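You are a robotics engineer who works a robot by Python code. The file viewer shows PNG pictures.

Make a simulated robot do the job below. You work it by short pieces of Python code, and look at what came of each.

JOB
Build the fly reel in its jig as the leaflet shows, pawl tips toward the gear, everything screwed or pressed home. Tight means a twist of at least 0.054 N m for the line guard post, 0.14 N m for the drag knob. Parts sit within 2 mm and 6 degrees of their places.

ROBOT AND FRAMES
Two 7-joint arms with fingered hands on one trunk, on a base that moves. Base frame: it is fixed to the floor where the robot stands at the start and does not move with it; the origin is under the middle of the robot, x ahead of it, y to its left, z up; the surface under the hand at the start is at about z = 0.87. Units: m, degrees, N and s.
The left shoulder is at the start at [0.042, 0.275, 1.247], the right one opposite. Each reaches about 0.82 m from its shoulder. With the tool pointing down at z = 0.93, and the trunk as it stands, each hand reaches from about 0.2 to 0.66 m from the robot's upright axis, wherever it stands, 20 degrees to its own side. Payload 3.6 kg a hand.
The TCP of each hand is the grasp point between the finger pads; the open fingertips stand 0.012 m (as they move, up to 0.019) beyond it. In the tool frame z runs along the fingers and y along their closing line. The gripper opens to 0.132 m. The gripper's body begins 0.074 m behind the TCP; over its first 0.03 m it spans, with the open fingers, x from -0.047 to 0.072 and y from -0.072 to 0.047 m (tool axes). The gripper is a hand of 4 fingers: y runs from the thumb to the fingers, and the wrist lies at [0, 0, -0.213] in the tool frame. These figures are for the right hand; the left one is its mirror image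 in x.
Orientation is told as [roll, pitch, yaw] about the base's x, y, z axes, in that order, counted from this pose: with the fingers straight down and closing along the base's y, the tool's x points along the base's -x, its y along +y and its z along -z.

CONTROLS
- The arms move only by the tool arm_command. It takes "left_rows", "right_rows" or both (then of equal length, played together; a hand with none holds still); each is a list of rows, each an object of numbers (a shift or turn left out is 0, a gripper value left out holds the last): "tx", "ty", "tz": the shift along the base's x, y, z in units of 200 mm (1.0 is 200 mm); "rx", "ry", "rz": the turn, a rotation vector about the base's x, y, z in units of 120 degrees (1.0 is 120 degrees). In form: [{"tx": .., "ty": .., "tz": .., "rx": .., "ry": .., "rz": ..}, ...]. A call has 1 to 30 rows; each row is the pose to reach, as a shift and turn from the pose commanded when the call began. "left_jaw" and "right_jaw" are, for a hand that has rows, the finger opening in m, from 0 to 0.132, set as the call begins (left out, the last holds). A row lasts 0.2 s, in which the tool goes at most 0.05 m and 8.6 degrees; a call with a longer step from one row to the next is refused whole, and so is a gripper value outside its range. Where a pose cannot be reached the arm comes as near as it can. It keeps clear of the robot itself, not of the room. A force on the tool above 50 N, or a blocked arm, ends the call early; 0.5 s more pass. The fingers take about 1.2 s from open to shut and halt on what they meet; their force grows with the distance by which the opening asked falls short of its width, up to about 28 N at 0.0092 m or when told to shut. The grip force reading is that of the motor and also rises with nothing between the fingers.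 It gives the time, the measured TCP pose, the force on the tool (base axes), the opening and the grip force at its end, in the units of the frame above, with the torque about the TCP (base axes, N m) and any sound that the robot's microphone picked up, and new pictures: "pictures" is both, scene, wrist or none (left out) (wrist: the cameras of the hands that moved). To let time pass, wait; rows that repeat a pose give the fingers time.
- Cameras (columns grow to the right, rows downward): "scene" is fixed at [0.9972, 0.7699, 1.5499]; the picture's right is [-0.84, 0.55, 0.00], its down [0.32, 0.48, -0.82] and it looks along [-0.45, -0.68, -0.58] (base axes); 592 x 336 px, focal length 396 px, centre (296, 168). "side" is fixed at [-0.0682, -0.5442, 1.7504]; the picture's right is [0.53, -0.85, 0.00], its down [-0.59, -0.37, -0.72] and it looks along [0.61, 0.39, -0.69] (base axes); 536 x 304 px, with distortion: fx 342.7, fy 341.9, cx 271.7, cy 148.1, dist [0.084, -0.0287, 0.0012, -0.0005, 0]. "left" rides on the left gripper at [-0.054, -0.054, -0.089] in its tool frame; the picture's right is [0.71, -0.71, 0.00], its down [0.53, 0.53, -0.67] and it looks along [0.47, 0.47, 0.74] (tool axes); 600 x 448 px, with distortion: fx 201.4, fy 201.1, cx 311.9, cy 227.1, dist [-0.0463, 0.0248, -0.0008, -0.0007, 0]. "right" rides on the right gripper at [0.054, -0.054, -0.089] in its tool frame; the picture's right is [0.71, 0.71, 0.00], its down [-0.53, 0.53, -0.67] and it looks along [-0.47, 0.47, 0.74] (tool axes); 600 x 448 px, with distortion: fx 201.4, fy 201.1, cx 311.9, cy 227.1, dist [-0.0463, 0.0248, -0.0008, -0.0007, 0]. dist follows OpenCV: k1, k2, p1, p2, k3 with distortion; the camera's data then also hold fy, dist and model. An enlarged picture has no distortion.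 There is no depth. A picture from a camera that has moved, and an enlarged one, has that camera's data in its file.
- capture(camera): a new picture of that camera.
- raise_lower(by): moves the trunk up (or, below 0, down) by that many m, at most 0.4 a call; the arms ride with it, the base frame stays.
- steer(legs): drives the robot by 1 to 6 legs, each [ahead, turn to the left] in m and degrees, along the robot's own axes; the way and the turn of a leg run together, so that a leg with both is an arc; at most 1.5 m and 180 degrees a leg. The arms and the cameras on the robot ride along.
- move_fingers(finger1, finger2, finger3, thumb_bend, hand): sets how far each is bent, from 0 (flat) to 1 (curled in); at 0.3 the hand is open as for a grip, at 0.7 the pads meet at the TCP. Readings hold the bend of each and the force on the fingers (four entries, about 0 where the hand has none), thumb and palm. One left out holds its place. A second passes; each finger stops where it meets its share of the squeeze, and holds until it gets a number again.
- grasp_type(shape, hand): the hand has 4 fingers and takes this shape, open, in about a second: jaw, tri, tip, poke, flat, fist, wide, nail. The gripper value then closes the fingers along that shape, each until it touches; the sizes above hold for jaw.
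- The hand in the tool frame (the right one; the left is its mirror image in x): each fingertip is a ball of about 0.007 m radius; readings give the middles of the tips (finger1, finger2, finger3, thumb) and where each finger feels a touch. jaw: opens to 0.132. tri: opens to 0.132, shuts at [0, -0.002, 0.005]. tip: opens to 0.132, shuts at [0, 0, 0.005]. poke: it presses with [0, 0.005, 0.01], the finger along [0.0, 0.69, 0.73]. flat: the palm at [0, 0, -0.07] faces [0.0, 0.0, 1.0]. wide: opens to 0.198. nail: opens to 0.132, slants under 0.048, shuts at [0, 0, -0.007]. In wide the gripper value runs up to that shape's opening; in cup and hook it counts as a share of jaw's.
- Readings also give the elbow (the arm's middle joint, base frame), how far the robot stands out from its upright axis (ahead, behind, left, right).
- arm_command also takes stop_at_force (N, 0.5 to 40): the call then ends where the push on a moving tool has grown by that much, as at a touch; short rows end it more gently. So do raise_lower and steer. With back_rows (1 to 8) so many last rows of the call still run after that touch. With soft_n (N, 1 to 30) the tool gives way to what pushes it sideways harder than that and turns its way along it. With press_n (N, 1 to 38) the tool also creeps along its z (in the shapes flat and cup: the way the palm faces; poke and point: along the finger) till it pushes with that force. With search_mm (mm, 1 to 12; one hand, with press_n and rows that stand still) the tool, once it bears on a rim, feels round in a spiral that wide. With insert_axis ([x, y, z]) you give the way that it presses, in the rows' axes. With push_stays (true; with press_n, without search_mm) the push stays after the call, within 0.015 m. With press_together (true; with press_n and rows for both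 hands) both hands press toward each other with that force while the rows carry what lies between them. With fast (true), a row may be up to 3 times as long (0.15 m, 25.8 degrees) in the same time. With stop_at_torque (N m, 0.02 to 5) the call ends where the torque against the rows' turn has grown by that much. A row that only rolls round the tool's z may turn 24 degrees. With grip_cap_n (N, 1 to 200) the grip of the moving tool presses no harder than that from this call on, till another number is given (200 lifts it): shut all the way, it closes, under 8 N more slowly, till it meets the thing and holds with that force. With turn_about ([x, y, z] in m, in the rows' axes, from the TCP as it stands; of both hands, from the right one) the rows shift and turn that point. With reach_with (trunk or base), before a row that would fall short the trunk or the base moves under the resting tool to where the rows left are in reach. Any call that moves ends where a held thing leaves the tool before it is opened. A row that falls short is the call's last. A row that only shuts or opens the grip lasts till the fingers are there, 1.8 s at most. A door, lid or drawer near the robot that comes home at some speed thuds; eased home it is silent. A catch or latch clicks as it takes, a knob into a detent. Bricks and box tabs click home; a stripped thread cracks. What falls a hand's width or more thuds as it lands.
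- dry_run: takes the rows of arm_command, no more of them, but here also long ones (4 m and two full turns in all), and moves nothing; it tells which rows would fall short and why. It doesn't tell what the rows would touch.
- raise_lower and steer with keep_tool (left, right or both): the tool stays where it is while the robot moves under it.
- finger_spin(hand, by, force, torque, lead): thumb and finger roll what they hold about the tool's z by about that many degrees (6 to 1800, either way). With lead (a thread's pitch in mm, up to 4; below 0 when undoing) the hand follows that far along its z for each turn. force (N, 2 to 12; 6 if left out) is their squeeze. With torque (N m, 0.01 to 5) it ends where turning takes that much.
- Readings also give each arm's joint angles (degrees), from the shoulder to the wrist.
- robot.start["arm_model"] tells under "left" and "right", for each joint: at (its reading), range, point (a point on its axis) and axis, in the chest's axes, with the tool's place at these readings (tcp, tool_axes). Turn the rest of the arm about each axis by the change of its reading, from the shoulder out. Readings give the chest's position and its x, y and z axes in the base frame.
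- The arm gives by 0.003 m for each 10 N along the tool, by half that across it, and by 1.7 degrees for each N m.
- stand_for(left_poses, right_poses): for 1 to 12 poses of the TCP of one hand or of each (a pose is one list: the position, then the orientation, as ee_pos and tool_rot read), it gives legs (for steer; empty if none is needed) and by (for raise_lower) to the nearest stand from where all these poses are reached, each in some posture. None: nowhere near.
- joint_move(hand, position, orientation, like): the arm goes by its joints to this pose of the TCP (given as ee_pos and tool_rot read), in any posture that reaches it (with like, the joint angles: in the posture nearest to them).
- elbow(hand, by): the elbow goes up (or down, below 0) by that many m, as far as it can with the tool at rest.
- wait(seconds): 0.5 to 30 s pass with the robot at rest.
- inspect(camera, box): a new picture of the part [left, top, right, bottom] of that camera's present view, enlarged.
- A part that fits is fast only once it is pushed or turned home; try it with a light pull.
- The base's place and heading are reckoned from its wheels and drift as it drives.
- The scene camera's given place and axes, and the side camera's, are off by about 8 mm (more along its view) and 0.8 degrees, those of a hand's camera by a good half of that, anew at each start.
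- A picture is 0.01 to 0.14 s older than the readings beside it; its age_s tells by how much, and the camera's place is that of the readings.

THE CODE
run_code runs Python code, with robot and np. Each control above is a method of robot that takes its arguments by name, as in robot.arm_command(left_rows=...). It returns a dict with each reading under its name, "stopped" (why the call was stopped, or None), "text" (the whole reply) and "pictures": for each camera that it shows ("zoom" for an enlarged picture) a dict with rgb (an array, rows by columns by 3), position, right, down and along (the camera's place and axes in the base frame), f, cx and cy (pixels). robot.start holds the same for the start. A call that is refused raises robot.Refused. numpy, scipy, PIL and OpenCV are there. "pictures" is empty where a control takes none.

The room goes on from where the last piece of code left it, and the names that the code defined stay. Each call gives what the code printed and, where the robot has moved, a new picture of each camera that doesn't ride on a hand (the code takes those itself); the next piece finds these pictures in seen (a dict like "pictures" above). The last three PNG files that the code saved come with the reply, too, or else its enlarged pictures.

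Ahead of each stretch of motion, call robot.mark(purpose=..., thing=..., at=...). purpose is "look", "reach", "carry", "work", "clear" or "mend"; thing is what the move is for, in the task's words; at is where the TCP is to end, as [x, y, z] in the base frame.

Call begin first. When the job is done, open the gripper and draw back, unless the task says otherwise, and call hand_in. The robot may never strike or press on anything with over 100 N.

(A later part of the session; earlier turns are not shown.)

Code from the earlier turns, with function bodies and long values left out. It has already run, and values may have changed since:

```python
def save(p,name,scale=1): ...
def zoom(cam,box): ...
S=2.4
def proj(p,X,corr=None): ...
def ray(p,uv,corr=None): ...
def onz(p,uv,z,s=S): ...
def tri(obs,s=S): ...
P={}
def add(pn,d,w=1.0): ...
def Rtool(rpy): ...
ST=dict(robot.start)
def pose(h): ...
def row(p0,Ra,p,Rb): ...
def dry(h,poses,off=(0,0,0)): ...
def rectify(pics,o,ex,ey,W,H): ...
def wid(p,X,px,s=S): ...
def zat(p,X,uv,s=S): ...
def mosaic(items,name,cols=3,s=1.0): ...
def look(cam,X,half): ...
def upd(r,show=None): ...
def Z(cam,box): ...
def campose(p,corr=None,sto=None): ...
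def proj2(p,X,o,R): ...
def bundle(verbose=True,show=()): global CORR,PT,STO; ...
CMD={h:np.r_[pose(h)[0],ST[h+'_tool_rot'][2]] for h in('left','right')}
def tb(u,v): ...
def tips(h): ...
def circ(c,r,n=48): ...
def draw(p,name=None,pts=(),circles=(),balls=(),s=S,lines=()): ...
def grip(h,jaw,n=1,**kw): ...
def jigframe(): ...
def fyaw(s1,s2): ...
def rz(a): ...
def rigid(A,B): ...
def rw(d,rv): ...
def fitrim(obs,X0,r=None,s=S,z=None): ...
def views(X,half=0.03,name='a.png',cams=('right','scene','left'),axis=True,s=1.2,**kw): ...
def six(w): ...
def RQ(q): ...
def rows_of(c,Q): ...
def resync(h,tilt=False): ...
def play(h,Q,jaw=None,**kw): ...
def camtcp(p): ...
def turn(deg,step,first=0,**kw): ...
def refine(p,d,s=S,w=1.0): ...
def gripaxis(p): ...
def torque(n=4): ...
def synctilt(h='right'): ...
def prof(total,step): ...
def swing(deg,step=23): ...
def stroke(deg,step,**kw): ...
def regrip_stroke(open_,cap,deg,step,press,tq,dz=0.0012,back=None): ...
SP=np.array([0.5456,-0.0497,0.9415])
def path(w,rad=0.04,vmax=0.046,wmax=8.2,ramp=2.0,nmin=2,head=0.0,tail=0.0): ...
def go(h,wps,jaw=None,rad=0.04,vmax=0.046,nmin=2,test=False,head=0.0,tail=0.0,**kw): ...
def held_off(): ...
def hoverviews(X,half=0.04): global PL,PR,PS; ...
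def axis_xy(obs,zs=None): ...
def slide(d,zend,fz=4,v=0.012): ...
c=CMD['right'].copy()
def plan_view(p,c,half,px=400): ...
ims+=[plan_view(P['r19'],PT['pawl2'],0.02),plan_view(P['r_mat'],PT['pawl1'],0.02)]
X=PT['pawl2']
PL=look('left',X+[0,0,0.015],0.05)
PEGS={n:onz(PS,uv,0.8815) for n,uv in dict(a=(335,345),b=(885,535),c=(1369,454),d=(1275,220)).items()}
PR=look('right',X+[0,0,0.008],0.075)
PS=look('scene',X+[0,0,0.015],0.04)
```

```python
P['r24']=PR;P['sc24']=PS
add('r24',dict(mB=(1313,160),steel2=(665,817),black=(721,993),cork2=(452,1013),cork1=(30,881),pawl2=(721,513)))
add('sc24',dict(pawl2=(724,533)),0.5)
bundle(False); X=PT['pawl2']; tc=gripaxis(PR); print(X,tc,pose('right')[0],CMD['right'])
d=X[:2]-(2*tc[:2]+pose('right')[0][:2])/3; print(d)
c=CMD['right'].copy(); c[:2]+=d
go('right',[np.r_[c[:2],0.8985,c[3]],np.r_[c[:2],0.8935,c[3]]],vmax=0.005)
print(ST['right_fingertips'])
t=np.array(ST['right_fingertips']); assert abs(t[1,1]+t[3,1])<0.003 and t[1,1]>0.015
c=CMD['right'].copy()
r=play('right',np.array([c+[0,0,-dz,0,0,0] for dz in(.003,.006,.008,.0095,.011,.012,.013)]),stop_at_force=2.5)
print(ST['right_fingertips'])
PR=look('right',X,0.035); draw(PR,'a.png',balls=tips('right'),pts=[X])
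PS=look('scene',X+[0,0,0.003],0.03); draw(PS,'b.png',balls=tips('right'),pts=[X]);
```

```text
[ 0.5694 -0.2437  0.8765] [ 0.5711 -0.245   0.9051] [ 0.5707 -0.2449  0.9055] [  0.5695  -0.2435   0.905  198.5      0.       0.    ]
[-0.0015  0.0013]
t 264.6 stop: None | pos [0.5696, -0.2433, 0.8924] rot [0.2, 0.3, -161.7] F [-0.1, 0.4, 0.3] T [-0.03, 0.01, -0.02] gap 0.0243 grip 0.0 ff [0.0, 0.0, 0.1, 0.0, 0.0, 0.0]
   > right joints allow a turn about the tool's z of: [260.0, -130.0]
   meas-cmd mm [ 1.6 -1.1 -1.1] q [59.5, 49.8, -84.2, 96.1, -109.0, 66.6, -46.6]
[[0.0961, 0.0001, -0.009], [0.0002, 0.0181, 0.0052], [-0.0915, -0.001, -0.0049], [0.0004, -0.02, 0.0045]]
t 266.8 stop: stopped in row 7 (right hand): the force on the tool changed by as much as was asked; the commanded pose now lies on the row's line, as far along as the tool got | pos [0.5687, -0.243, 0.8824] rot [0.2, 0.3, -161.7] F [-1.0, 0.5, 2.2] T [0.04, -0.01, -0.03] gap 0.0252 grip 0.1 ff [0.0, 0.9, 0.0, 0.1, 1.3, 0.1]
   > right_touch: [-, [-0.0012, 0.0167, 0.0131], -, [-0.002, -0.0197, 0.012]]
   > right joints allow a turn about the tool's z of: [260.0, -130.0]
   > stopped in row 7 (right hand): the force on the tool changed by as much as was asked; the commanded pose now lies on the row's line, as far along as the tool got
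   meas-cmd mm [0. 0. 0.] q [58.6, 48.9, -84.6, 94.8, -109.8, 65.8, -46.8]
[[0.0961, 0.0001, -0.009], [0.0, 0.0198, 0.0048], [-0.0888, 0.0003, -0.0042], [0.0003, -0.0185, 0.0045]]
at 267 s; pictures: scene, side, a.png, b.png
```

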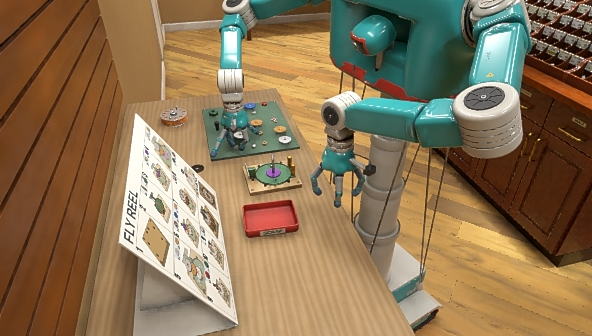

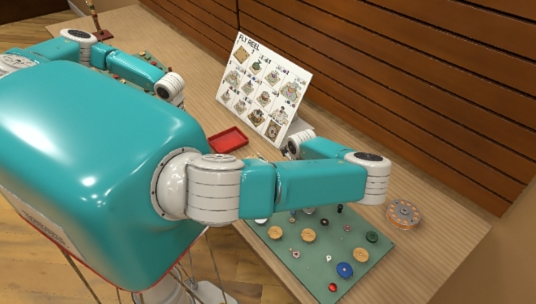

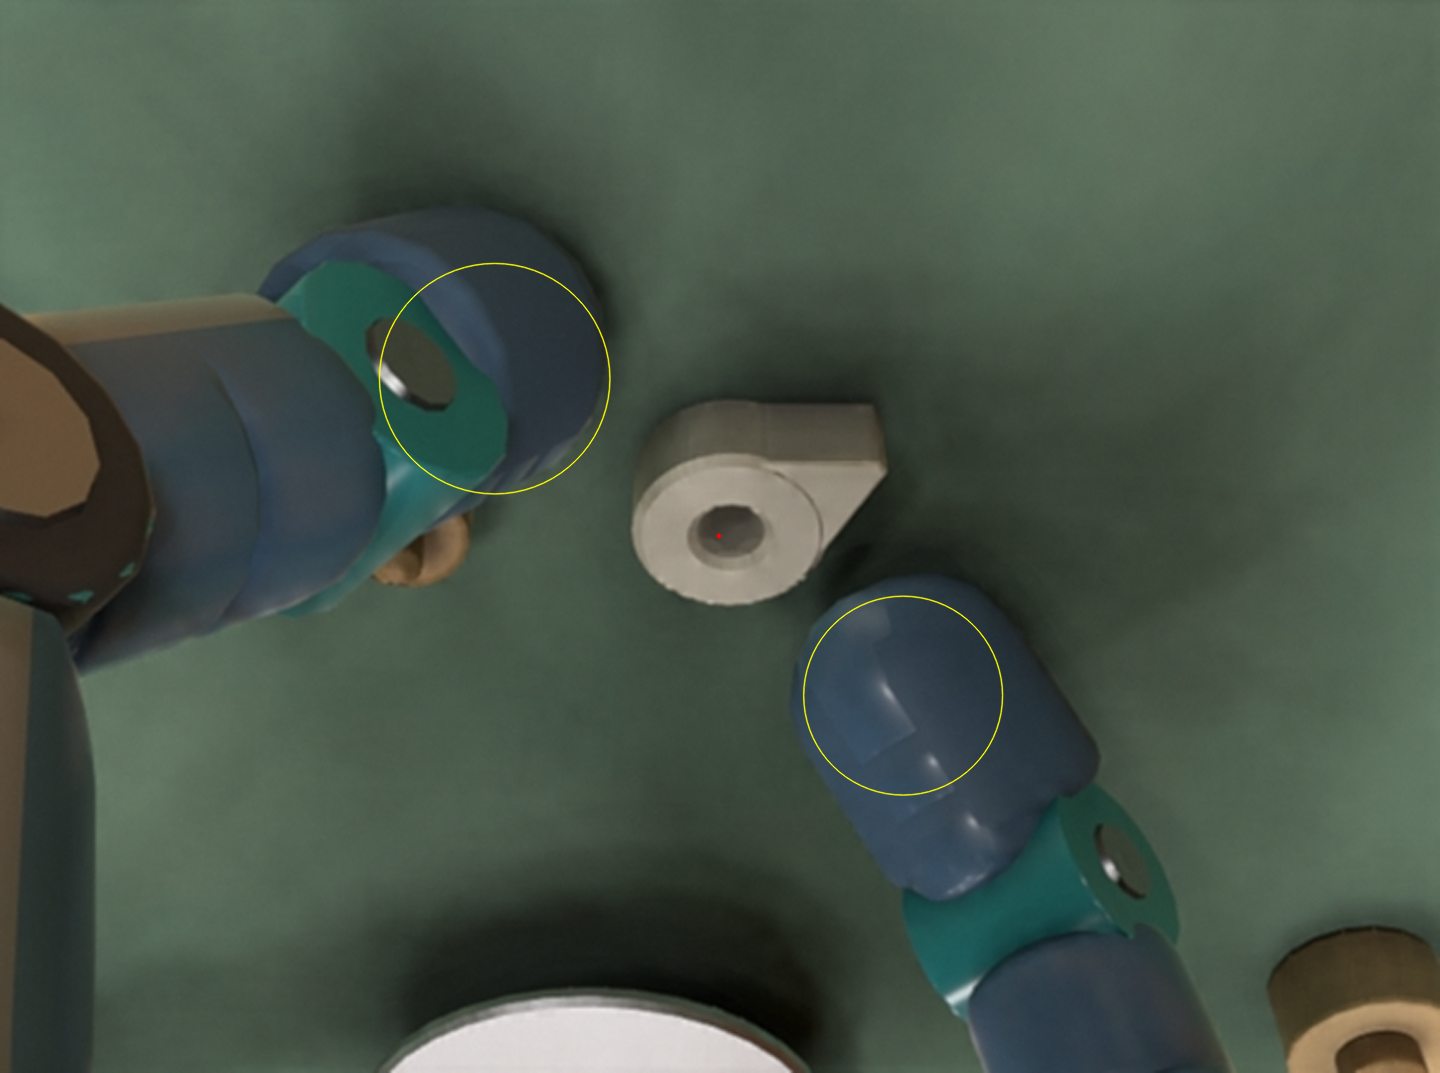

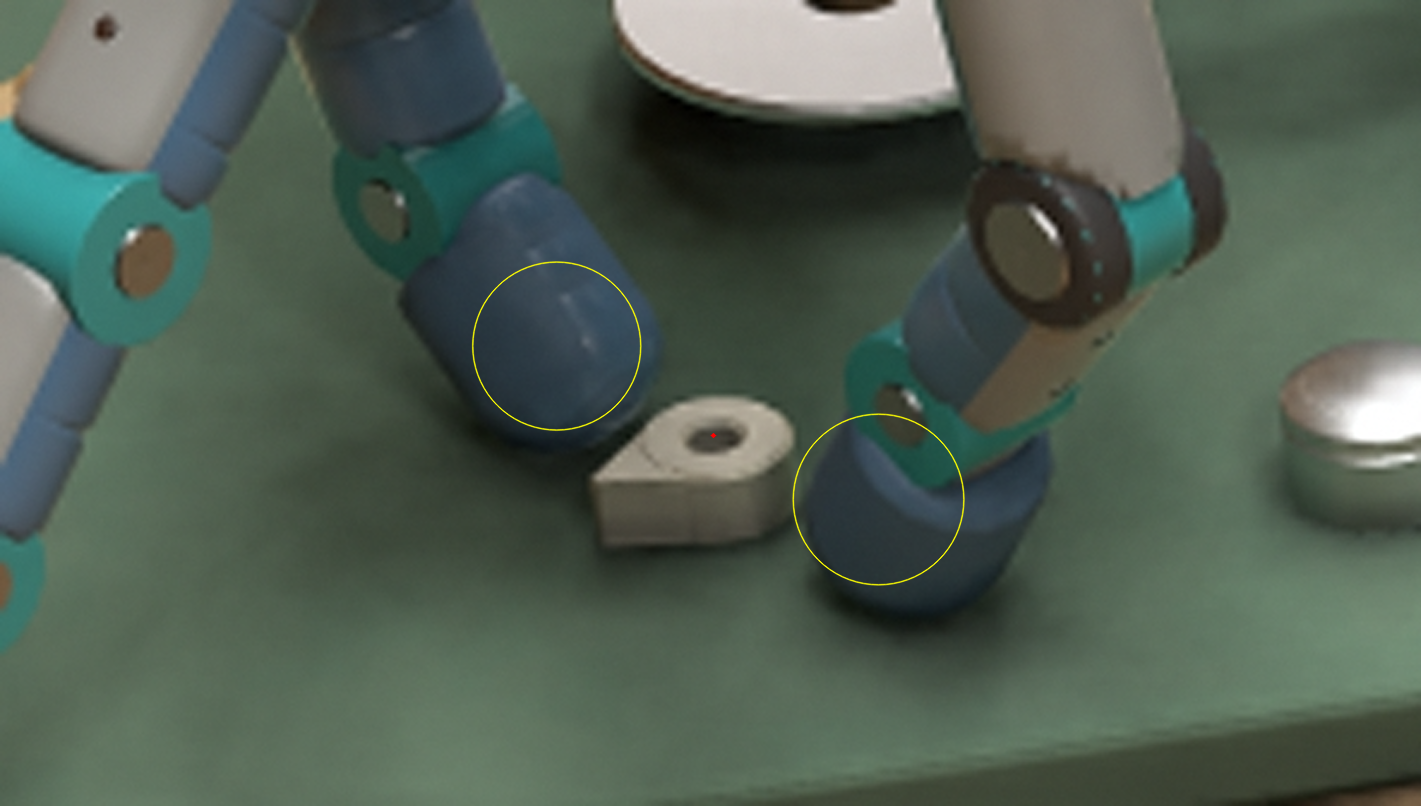

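```python
d=0.0016*np.array([np.cos(np.radians(18.5)),np.sin(np.radians(18.5))])
c=CMD['right'].copy()
play('right',np.array([c+[d[0]*.3,d[1]*.3,0.0012,0,0,0],c+[d[0],d[1],0.0012,0,0,0],c+[d[0],d[1],0.0003,0,0,0]]))
grip('right',0.0,grip_cap_n=6)
PR=look('right',X,0.035); draw(PR,'a.png',pts=[X])
PS=look('scene',X+[0,0,0.003],0.03); draw(PS,'b.png',pts=[X]);
```

```text
t 267.9 stop: None | pos [0.5693, -0.2414, 0.8837] rot [0.2, 0.3, -161.6] F [1.1, 0.0, 1.3] T [-0.03, 0.0, -0.01] gap 0.023 grip 0.2 ff [0.0, 0.7, 0.1, 0.0, 1.3, 0.0]
   > right_touch: [-, [-0.0003, 0.0176, 0.0131], -, [-0.0007, -0.02, 0.0121]]
   > right joints allow a turn about the tool's z of: [260.0, -130.0]
   meas-cmd mm [-0.9  1.1  1. ] q [58.8, 48.7, -84.5, 94.3, -109.6, 65.8, -47.1]
t 268.6 stop: None | pos [0.569, -0.2414, 0.8842] rot [0.2, 0.3, -161.7] F [-0.2, -0.7, 3.8] T [-0.04, 0.03, -0.04] gap 0.0073 grip 2.4 ff [0.0, 4.1, 0.0, 0.1, 2.3, 0.0]
   > left_mean force: [0.03, -0.42, 0.09]
   > right_mean force: [-0.11, 0.02, 2.53]
   > right_touch: [-, [-0.0011, 0.0106, 0.0124], -, [0.0002, -0.0096, 0.0102]]
   > right joints allow a turn about the tool's z of: [260.0, -130.0]
   tips mm [[96.1, 0.1, -9.0], [0.3, 11.7, 5.4], [-95.6, 0.1, -9.4], [-0.4, -11.0, 5.5]]
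at 269 s; pictures: scene, side, a.png, b.png
```

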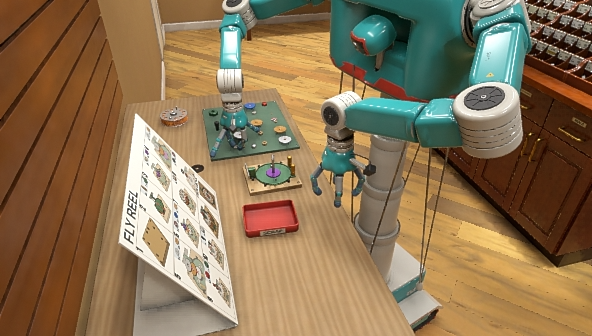

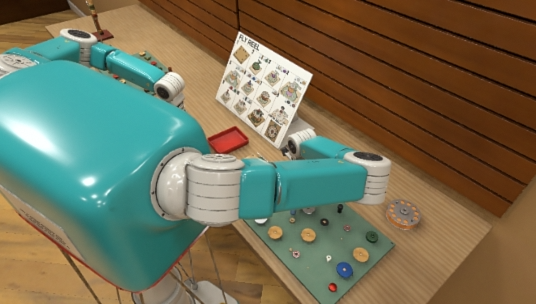

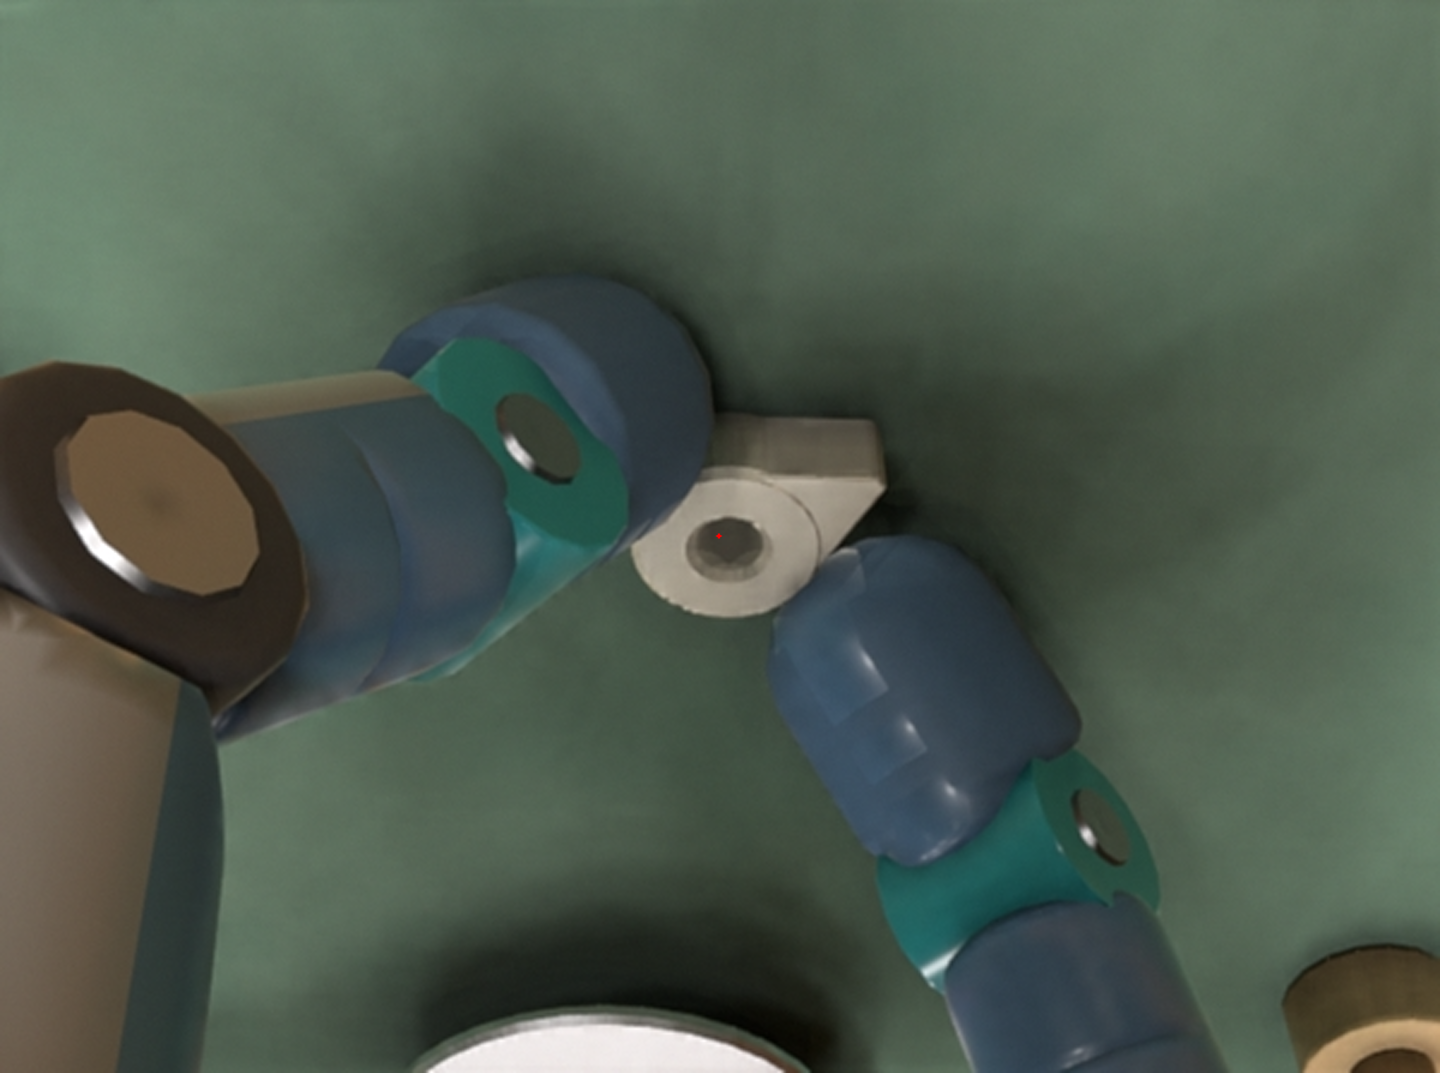

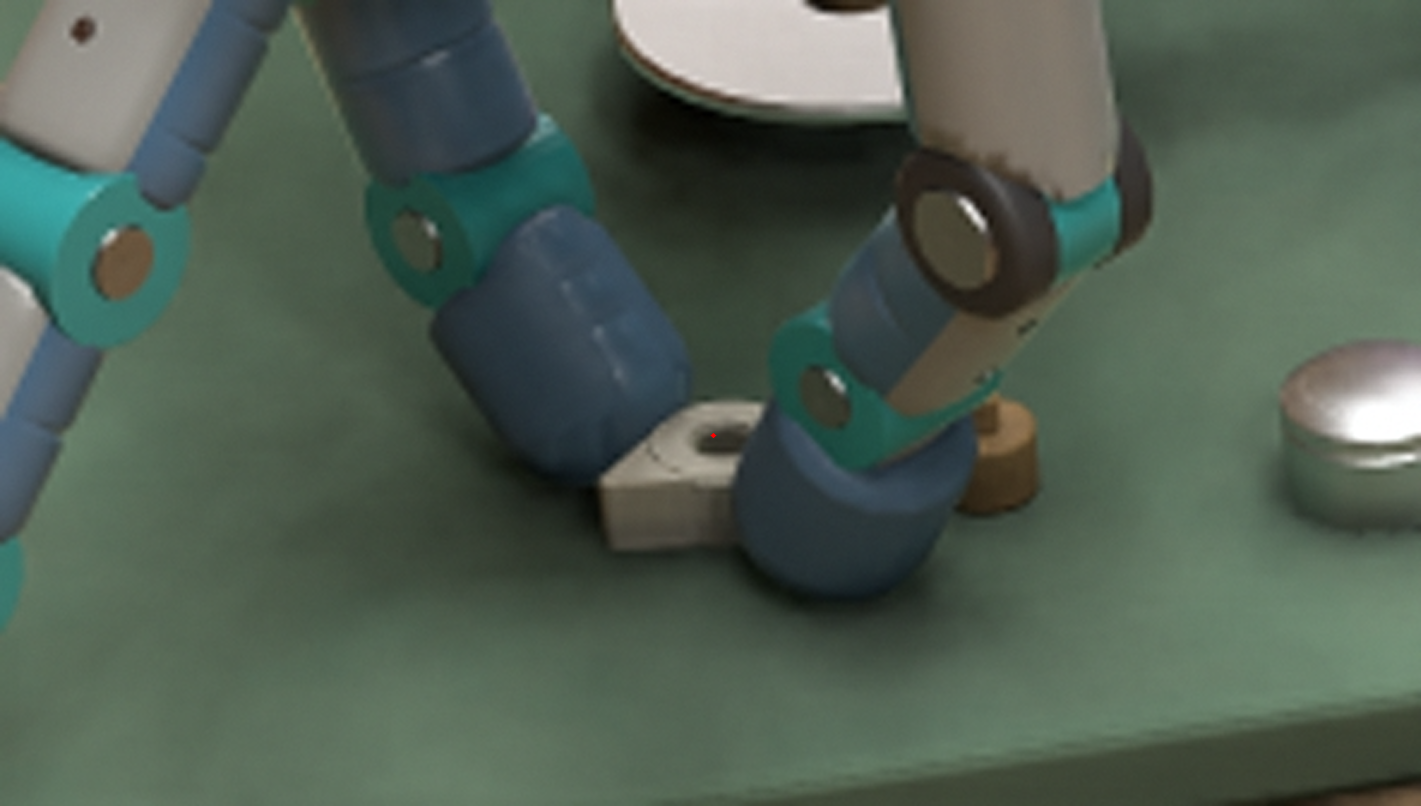

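```python
print(ST['text'])
_=views(PT['pawl2'],0.025,'a.png',cams=('right','scene'))
```

```text
time: 0.0
left_ee_pos: [0.4162, 0.0437, 1.1637]
left_tool_rot: [0.1, 0.1, 0.0]
left_contact_force: [0.3, 0.9, 0.4]
left_ft_torque: [0.0, 0.02, -0.02]
left_finger_gap: 0.1321
left_finger_force: 0.0
left_shape: jaw
left_bend: [0.3, 0.3, 0.3, 0.3]
left_finger forces: [0.0, 0.0, 0.0, 0.0, 0.0, 0.0]
left_fingertips: [[-0.0732, -0.0003, 0.0058], [-0.0001, 0.0739, 0.0047], [0.0732, -0.0005, 0.0049], [-0.0001, -0.0731, 0.0049]]
left_joint angles: [101.7, 34.6, -68.2, 91.9, -74.3, 97.4, -9.7]
left_elbow: [0.3419, 0.3153, 1.3345]
right_ee_pos: [0.4007, -0.4178, 1.1346]
right_tool_rot: [-0.1, 0.0, 0.0]
right_contact_force: [-0.2, 0.0, -0.4]
right_ft_torque: [-0.01, -0.03, -0.03]
right_finger_gap: 0.132
right_finger_force: 0.0
right_shape: jaw
right_bend: [0.3, 0.3, 0.3, 0.3]
right_finger forces: [0.0, 0.0, 0.0, 0.1, 0.1, 0.1]
right_fingertips: [[0.0723, 0.0002, 0.0046], [-0.0006, 0.0721, 0.005], [-0.0725, 0.0, 0.0053], [0.0003, -0.0727, 0.005]]
right_joint angles: [53.5, 82.1, -28.8, 106.9, -82.3, 109.4, 128.4]
right_elbow: [0.1707, -0.5627, 1.2514]
trunk travel left (down, up): [-0.5, 0.176]
robot x, y, heading: [0.0008, -0.0015, -0.2]
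stands out: [0.498, 0.261, 0.376, 0.633]
chest position: [0.0031, -0.0006, 1.2225]
chest axes: [[0.9999, 0.0, -0.0109], [0.0, 1.0, 0.0], [0.0109, 0.0, 0.9999]]
at 269 s; pictures: a.png
```

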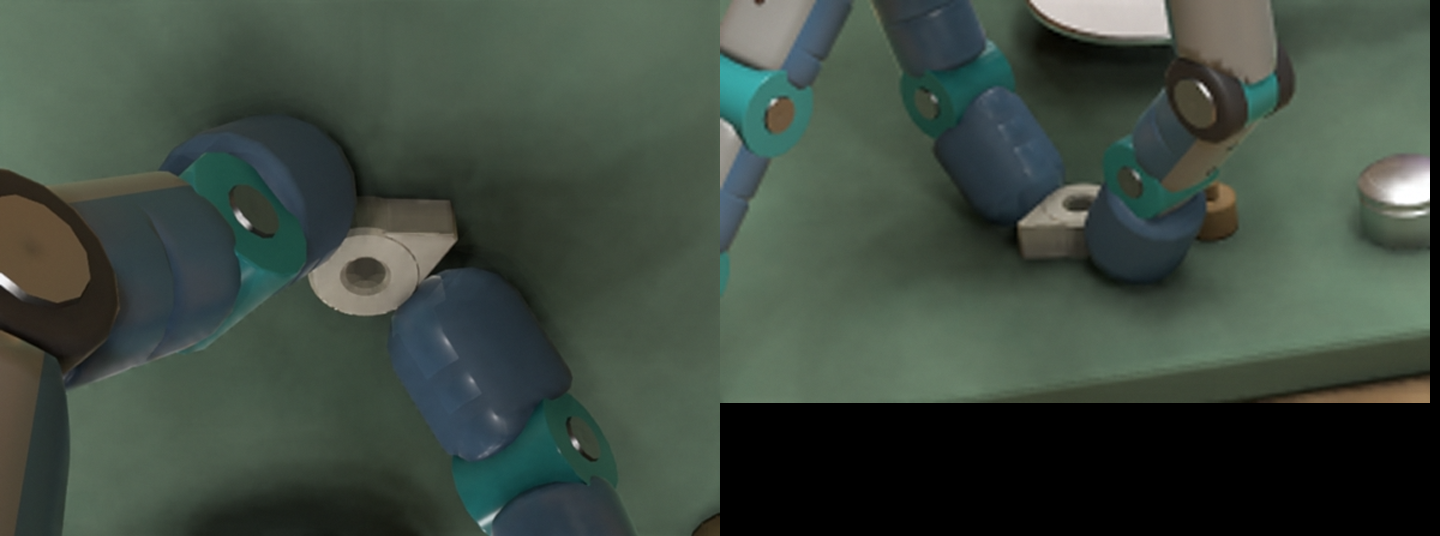

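```python
robot.mark(purpose='carry',thing='pawl',at=[0.535,-0.081,0.892])
r=grip('right',0.0,n=2,grip_cap_n=7)
print(CMD)
print(r['text'])
```

```text
t 269.4 stop: None | pos [0.5688, -0.2412, 0.8835] rot [0.2, 0.3, -161.6] F [0.3, -0.3, 2.4] T [0.0, 0.0, 0.0] gap 0.008 grip 7.5 ff [0.0, 7.7, 0.0, 0.0, 7.0, 0.0]
   > left_mean force: [-0.03, -0.08, -0.06]
   > right_mean force: [0.34, -0.32, 2.34]
   > right_touch: [-, [-0.0002, 0.0066, 0.0054], -, [0.0002, -0.0055, 0.0067]]
   > right joints allow a turn about the tool's z of: [260.0, -130.0]
   tips mm [[86.4, -0.3, -1.0], [0.5, 10.2, 5.2], [-87.5, -0.3, -0.5], [0.0, -10.2, 5.3]]
{'left': array([  0.5032,   0.1835,   0.9525, 144.8   ,   0.    ,   0.    ]), 'right': array([  0.5702,  -0.2425,   0.8827, 198.3   ,   0.    ,   0.    ])}
time: 269.4
left_ee_pos: [0.5048, 0.1831, 0.9511]
left_tool_rot: [0.1, -0.3, 144.8]
left_contact_force: [0.4, -0.3, -1.1]
left_mean force: [-0.03, -0.08, -0.06]
left_ft_torque: [-0.01, 0.01, 0.02]
left_finger_gap: 0.0694
left_finger_force: 0.1
left_shape: jaw
left_bend: [0.49, 0.49, 0.49, 0.49]
left_finger forces: [0.1, 0.1, 0.0, 0.1, 0.0, 0.0]
left_fingertips: [[-0.0405, -0.0008, 0.0052], [-0.0002, 0.0406, 0.0056], [0.0408, -0.0003, 0.0053], [-0.0001, -0.0408, 0.0048]]
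left_joint angles: [62.1, 49.6, -81.3, 115.2, -110.9, 76.9, 134.8]
left_elbow: [0.4275, 0.4494, 1.2398]
right_ee_pos: [0.5688, -0.2412, 0.8835]
right_tool_rot: [0.2, 0.3, -161.6]
right_contact_force: [0.3, -0.3, 2.4]
right_mean force: [0.34, -0.32, 2.34]
right_ft_torque: [0.0, 0.0, 0.0]
right_finger_gap: 0.008
right_finger_force: 7.5
right_shape: tip
right_bend: [0.16, 0.68, 0.15, 0.67]
right_finger forces: [0.0, 7.7, 0.0, 0.0, 7.0, 0.0]
right_fingertips: [[0.0864, -0.0003, -0.001], [0.0005, 0.0102, 0.0052], [-0.0875, -0.0003, -0.0005], [0.0, -0.0102, 0.0053]]
right_touch: [-, [-0.0002, 0.0066, 0.0054], -, [0.0002, -0.0055, 0.0067]]
right_joint angles: [58.8, 48.7, -84.5, 94.4, -109.6, 65.8, -47.0]
right_elbow: [0.4204, -0.4556, 1.2225]
right joints allow a turn about the tool's z of: [260.0, -130.0]
trunk travel left (down, up): [-0.588, 0.088]
robot x, y, heading: [0.1386, 0.0019, -0.1]
stands out: [0.521, 0.26, 0.52, 0.526]
chest position: [0.144, -0.0013, 1.3105]
chest axes: [[1.0, -0.0021, -0.0027], [0.0021, 1.0, -0.0001], [0.0027, 0.0001, 1.0]]
at 269 s; pictures: scene, side
```

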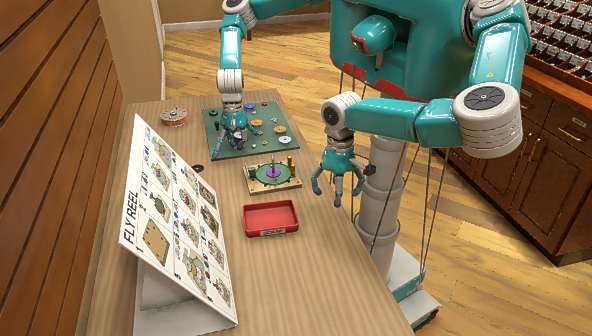

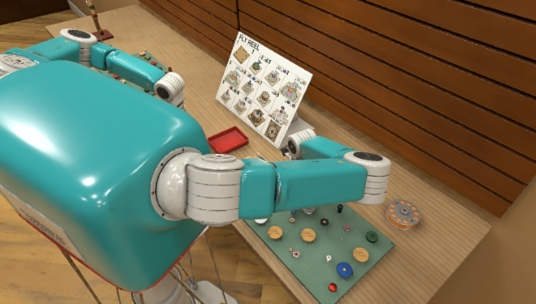

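```python
c=CMD['right'].copy(); c[:2]=pose('right')[0][:2]*0.5+c[:2]*0.5
T=np.array([0.5351,-0.0811])
r=go('right',[[c[0],c[1],0.90,198.3],[c[0]-0.004,c[1]+0.02,0.965,205],[T[0],T[1]-0.004,0.965,266],[T[0],T[1],0.93,266],[T[0],T[1],0.906,266]],rad=0.03,head=0.003,tail=0.004)
print(r['right_fingertips'], r.get('right_touch'))
X=np.r_[T,0.893]
PR=look('right',X,0.025); PS=look('scene',X,0.025); PL=look('left',X,0.03)
save(PR,'a.png',S); save(PS,'b.png',S); save(PL,'c.png',S)
```

```text
t 273.0 stop: None | pos [0.5354, -0.0796, 0.9055] rot [-0.3, 0.2, -94.0] F [-0.4, 0.1, 0.0] T [0.03, -0.02, 0.0] gap 0.0066 grip 6.9 ff [0.0, 3.8, 0.1, 0.0, 4.0, 0.0]
   > right_touch: [-, [-0.0025, 0.0036, 0.01], -, [-0.0016, -0.0076, 0.0108]]
   > right joints allow a turn about the tool's z of: [300.0, -80.0]
   meas-cmd mm [ 0.3  1.5 -0.5] q [69.0, 28.2, -89.7, 93.2, -108.4, 70.2, -94.0]
[[0.076, -0.0005, 0.0038], [0.0007, 0.0058, 0.0033], [-0.0761, 0.0006, 0.0043], [-0.0004, -0.0076, 0.0041]] [None, [-0.0025, 0.0036, 0.01], None, [-0.0016, -0.0076, 0.0108]]
at 273 s; pictures: scene, side, a.png, b.png, c.png
```

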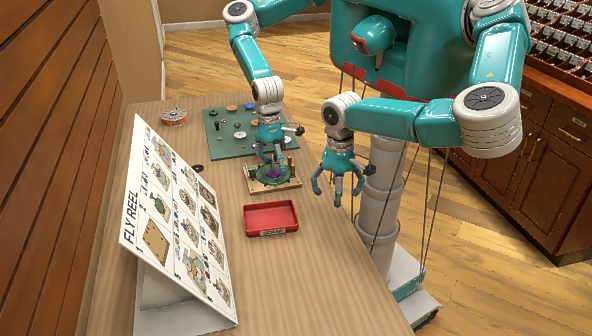

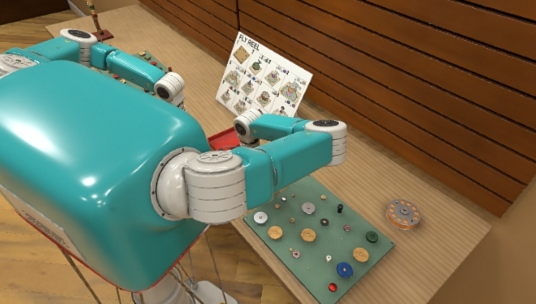

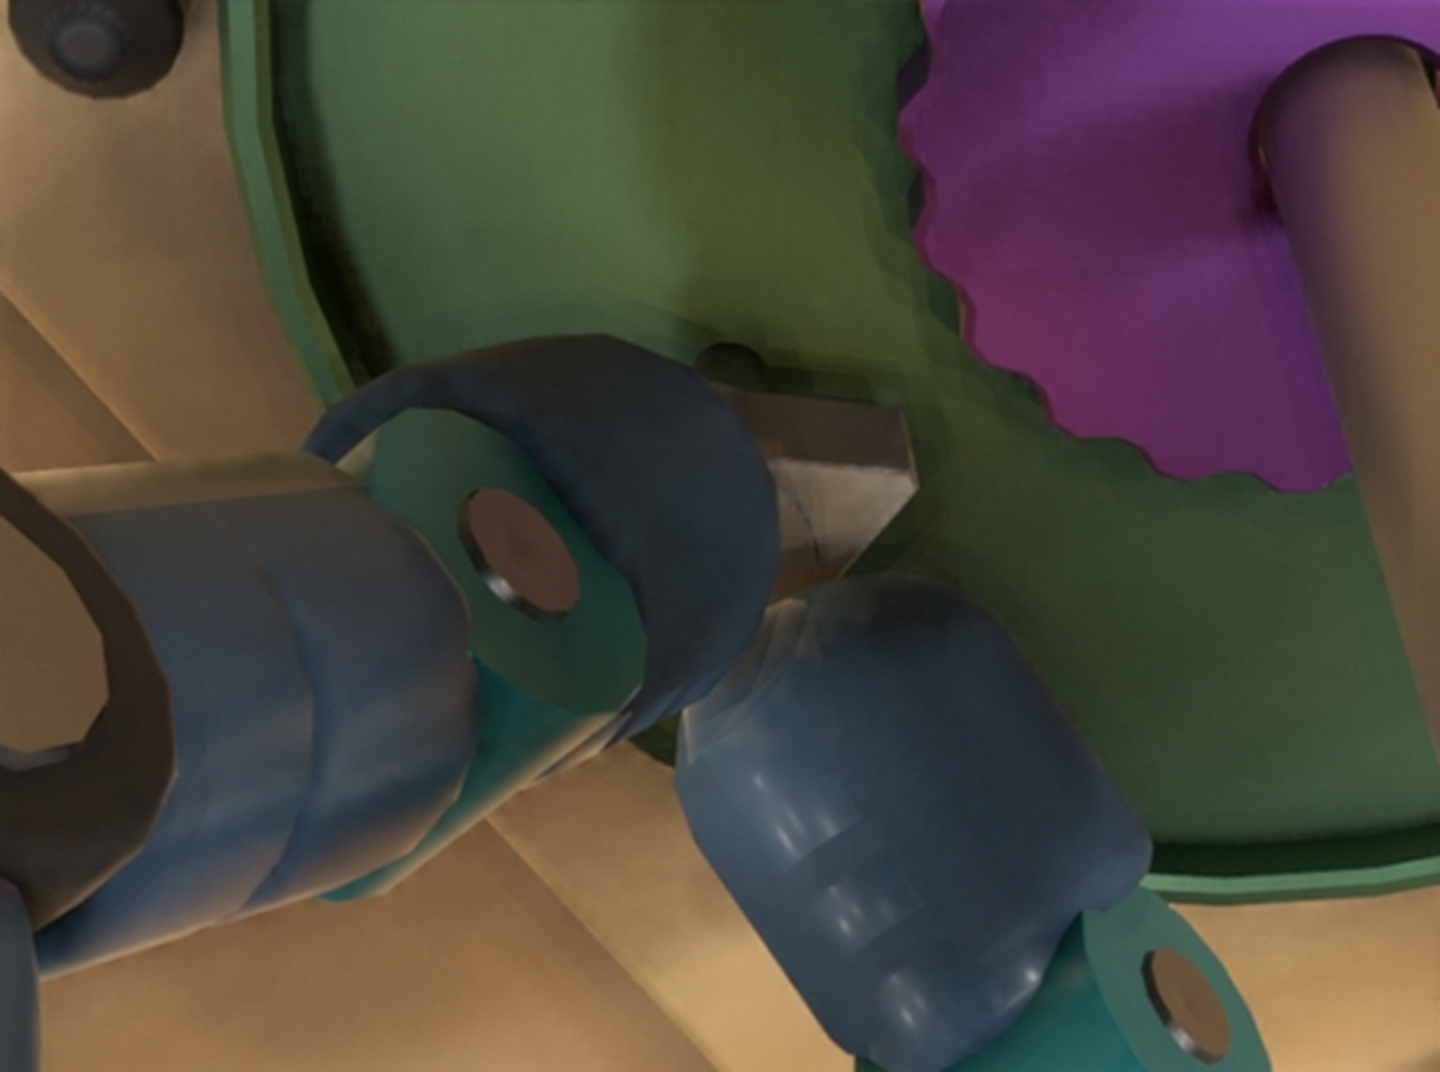

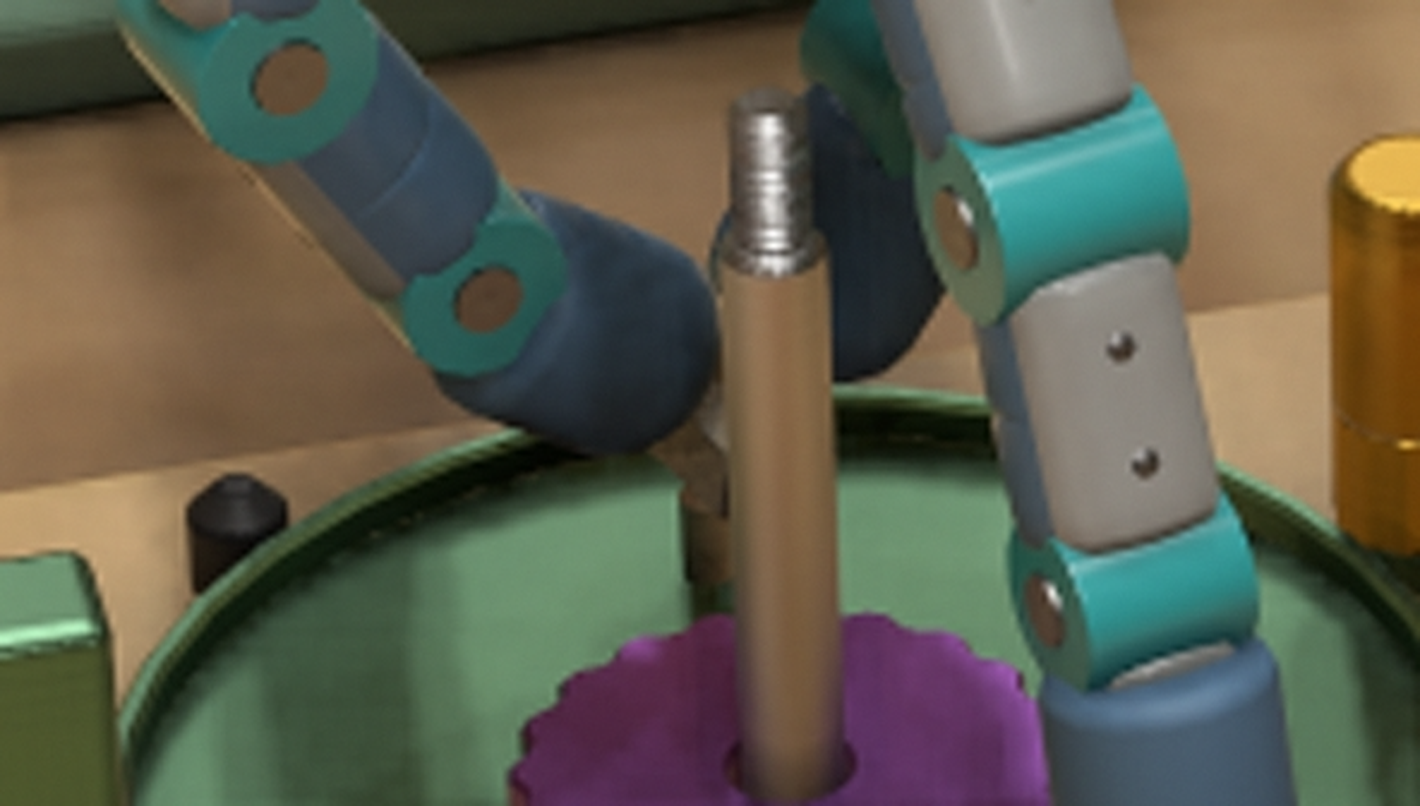

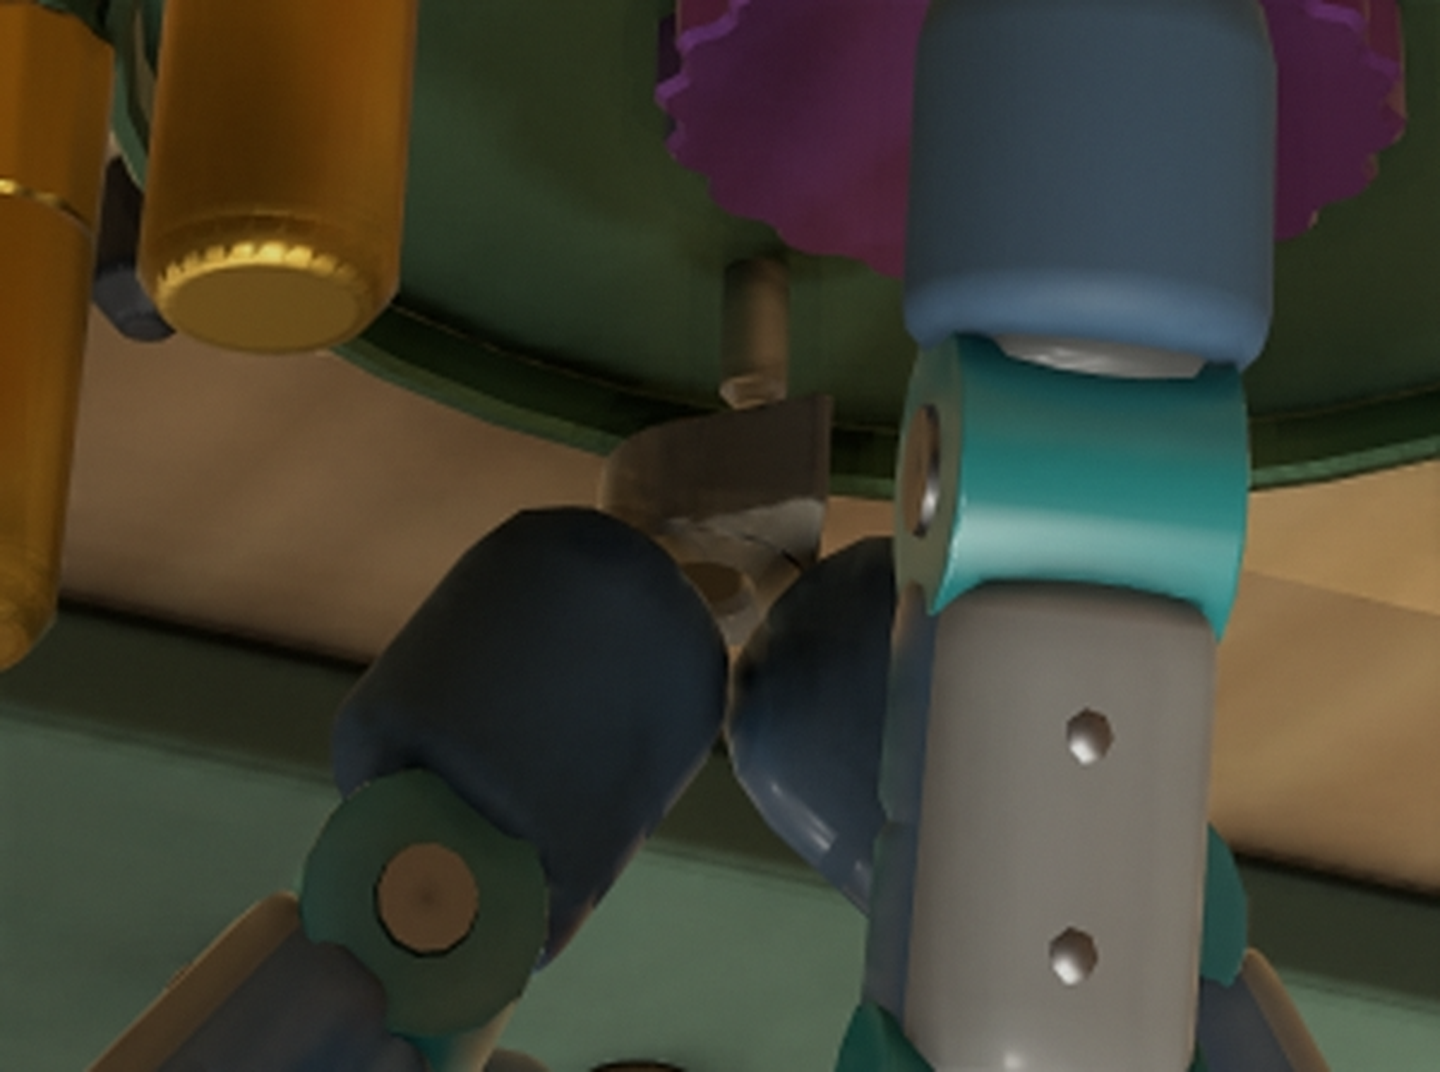

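```python
X=np.r_[T,0.890]
PR2=look('right',X+[0,0.002,0.002],0.012); PL2=look('left',X,0.014); PS2=look('scene',X,0.014)
def bright(p,g=0.6):
    q=dict(p); q['rgb']=(255*(p['rgb']/255.)**g).astype(np.uint8); return q
save(bright(PR2),'a.png',S); save(bright(PL2),'b.png',S); save(bright(PS2),'c.png',S)
print(tips('right'))
```

```text
[[ 0.5402 -0.0037  0.902 ]
 [ 0.5412 -0.0793  0.9022]
 [ 0.5307 -0.1555  0.9009]
 [ 0.5278 -0.0795  0.9014]]
at 273 s; pictures: a.png, b.png, c.png
```

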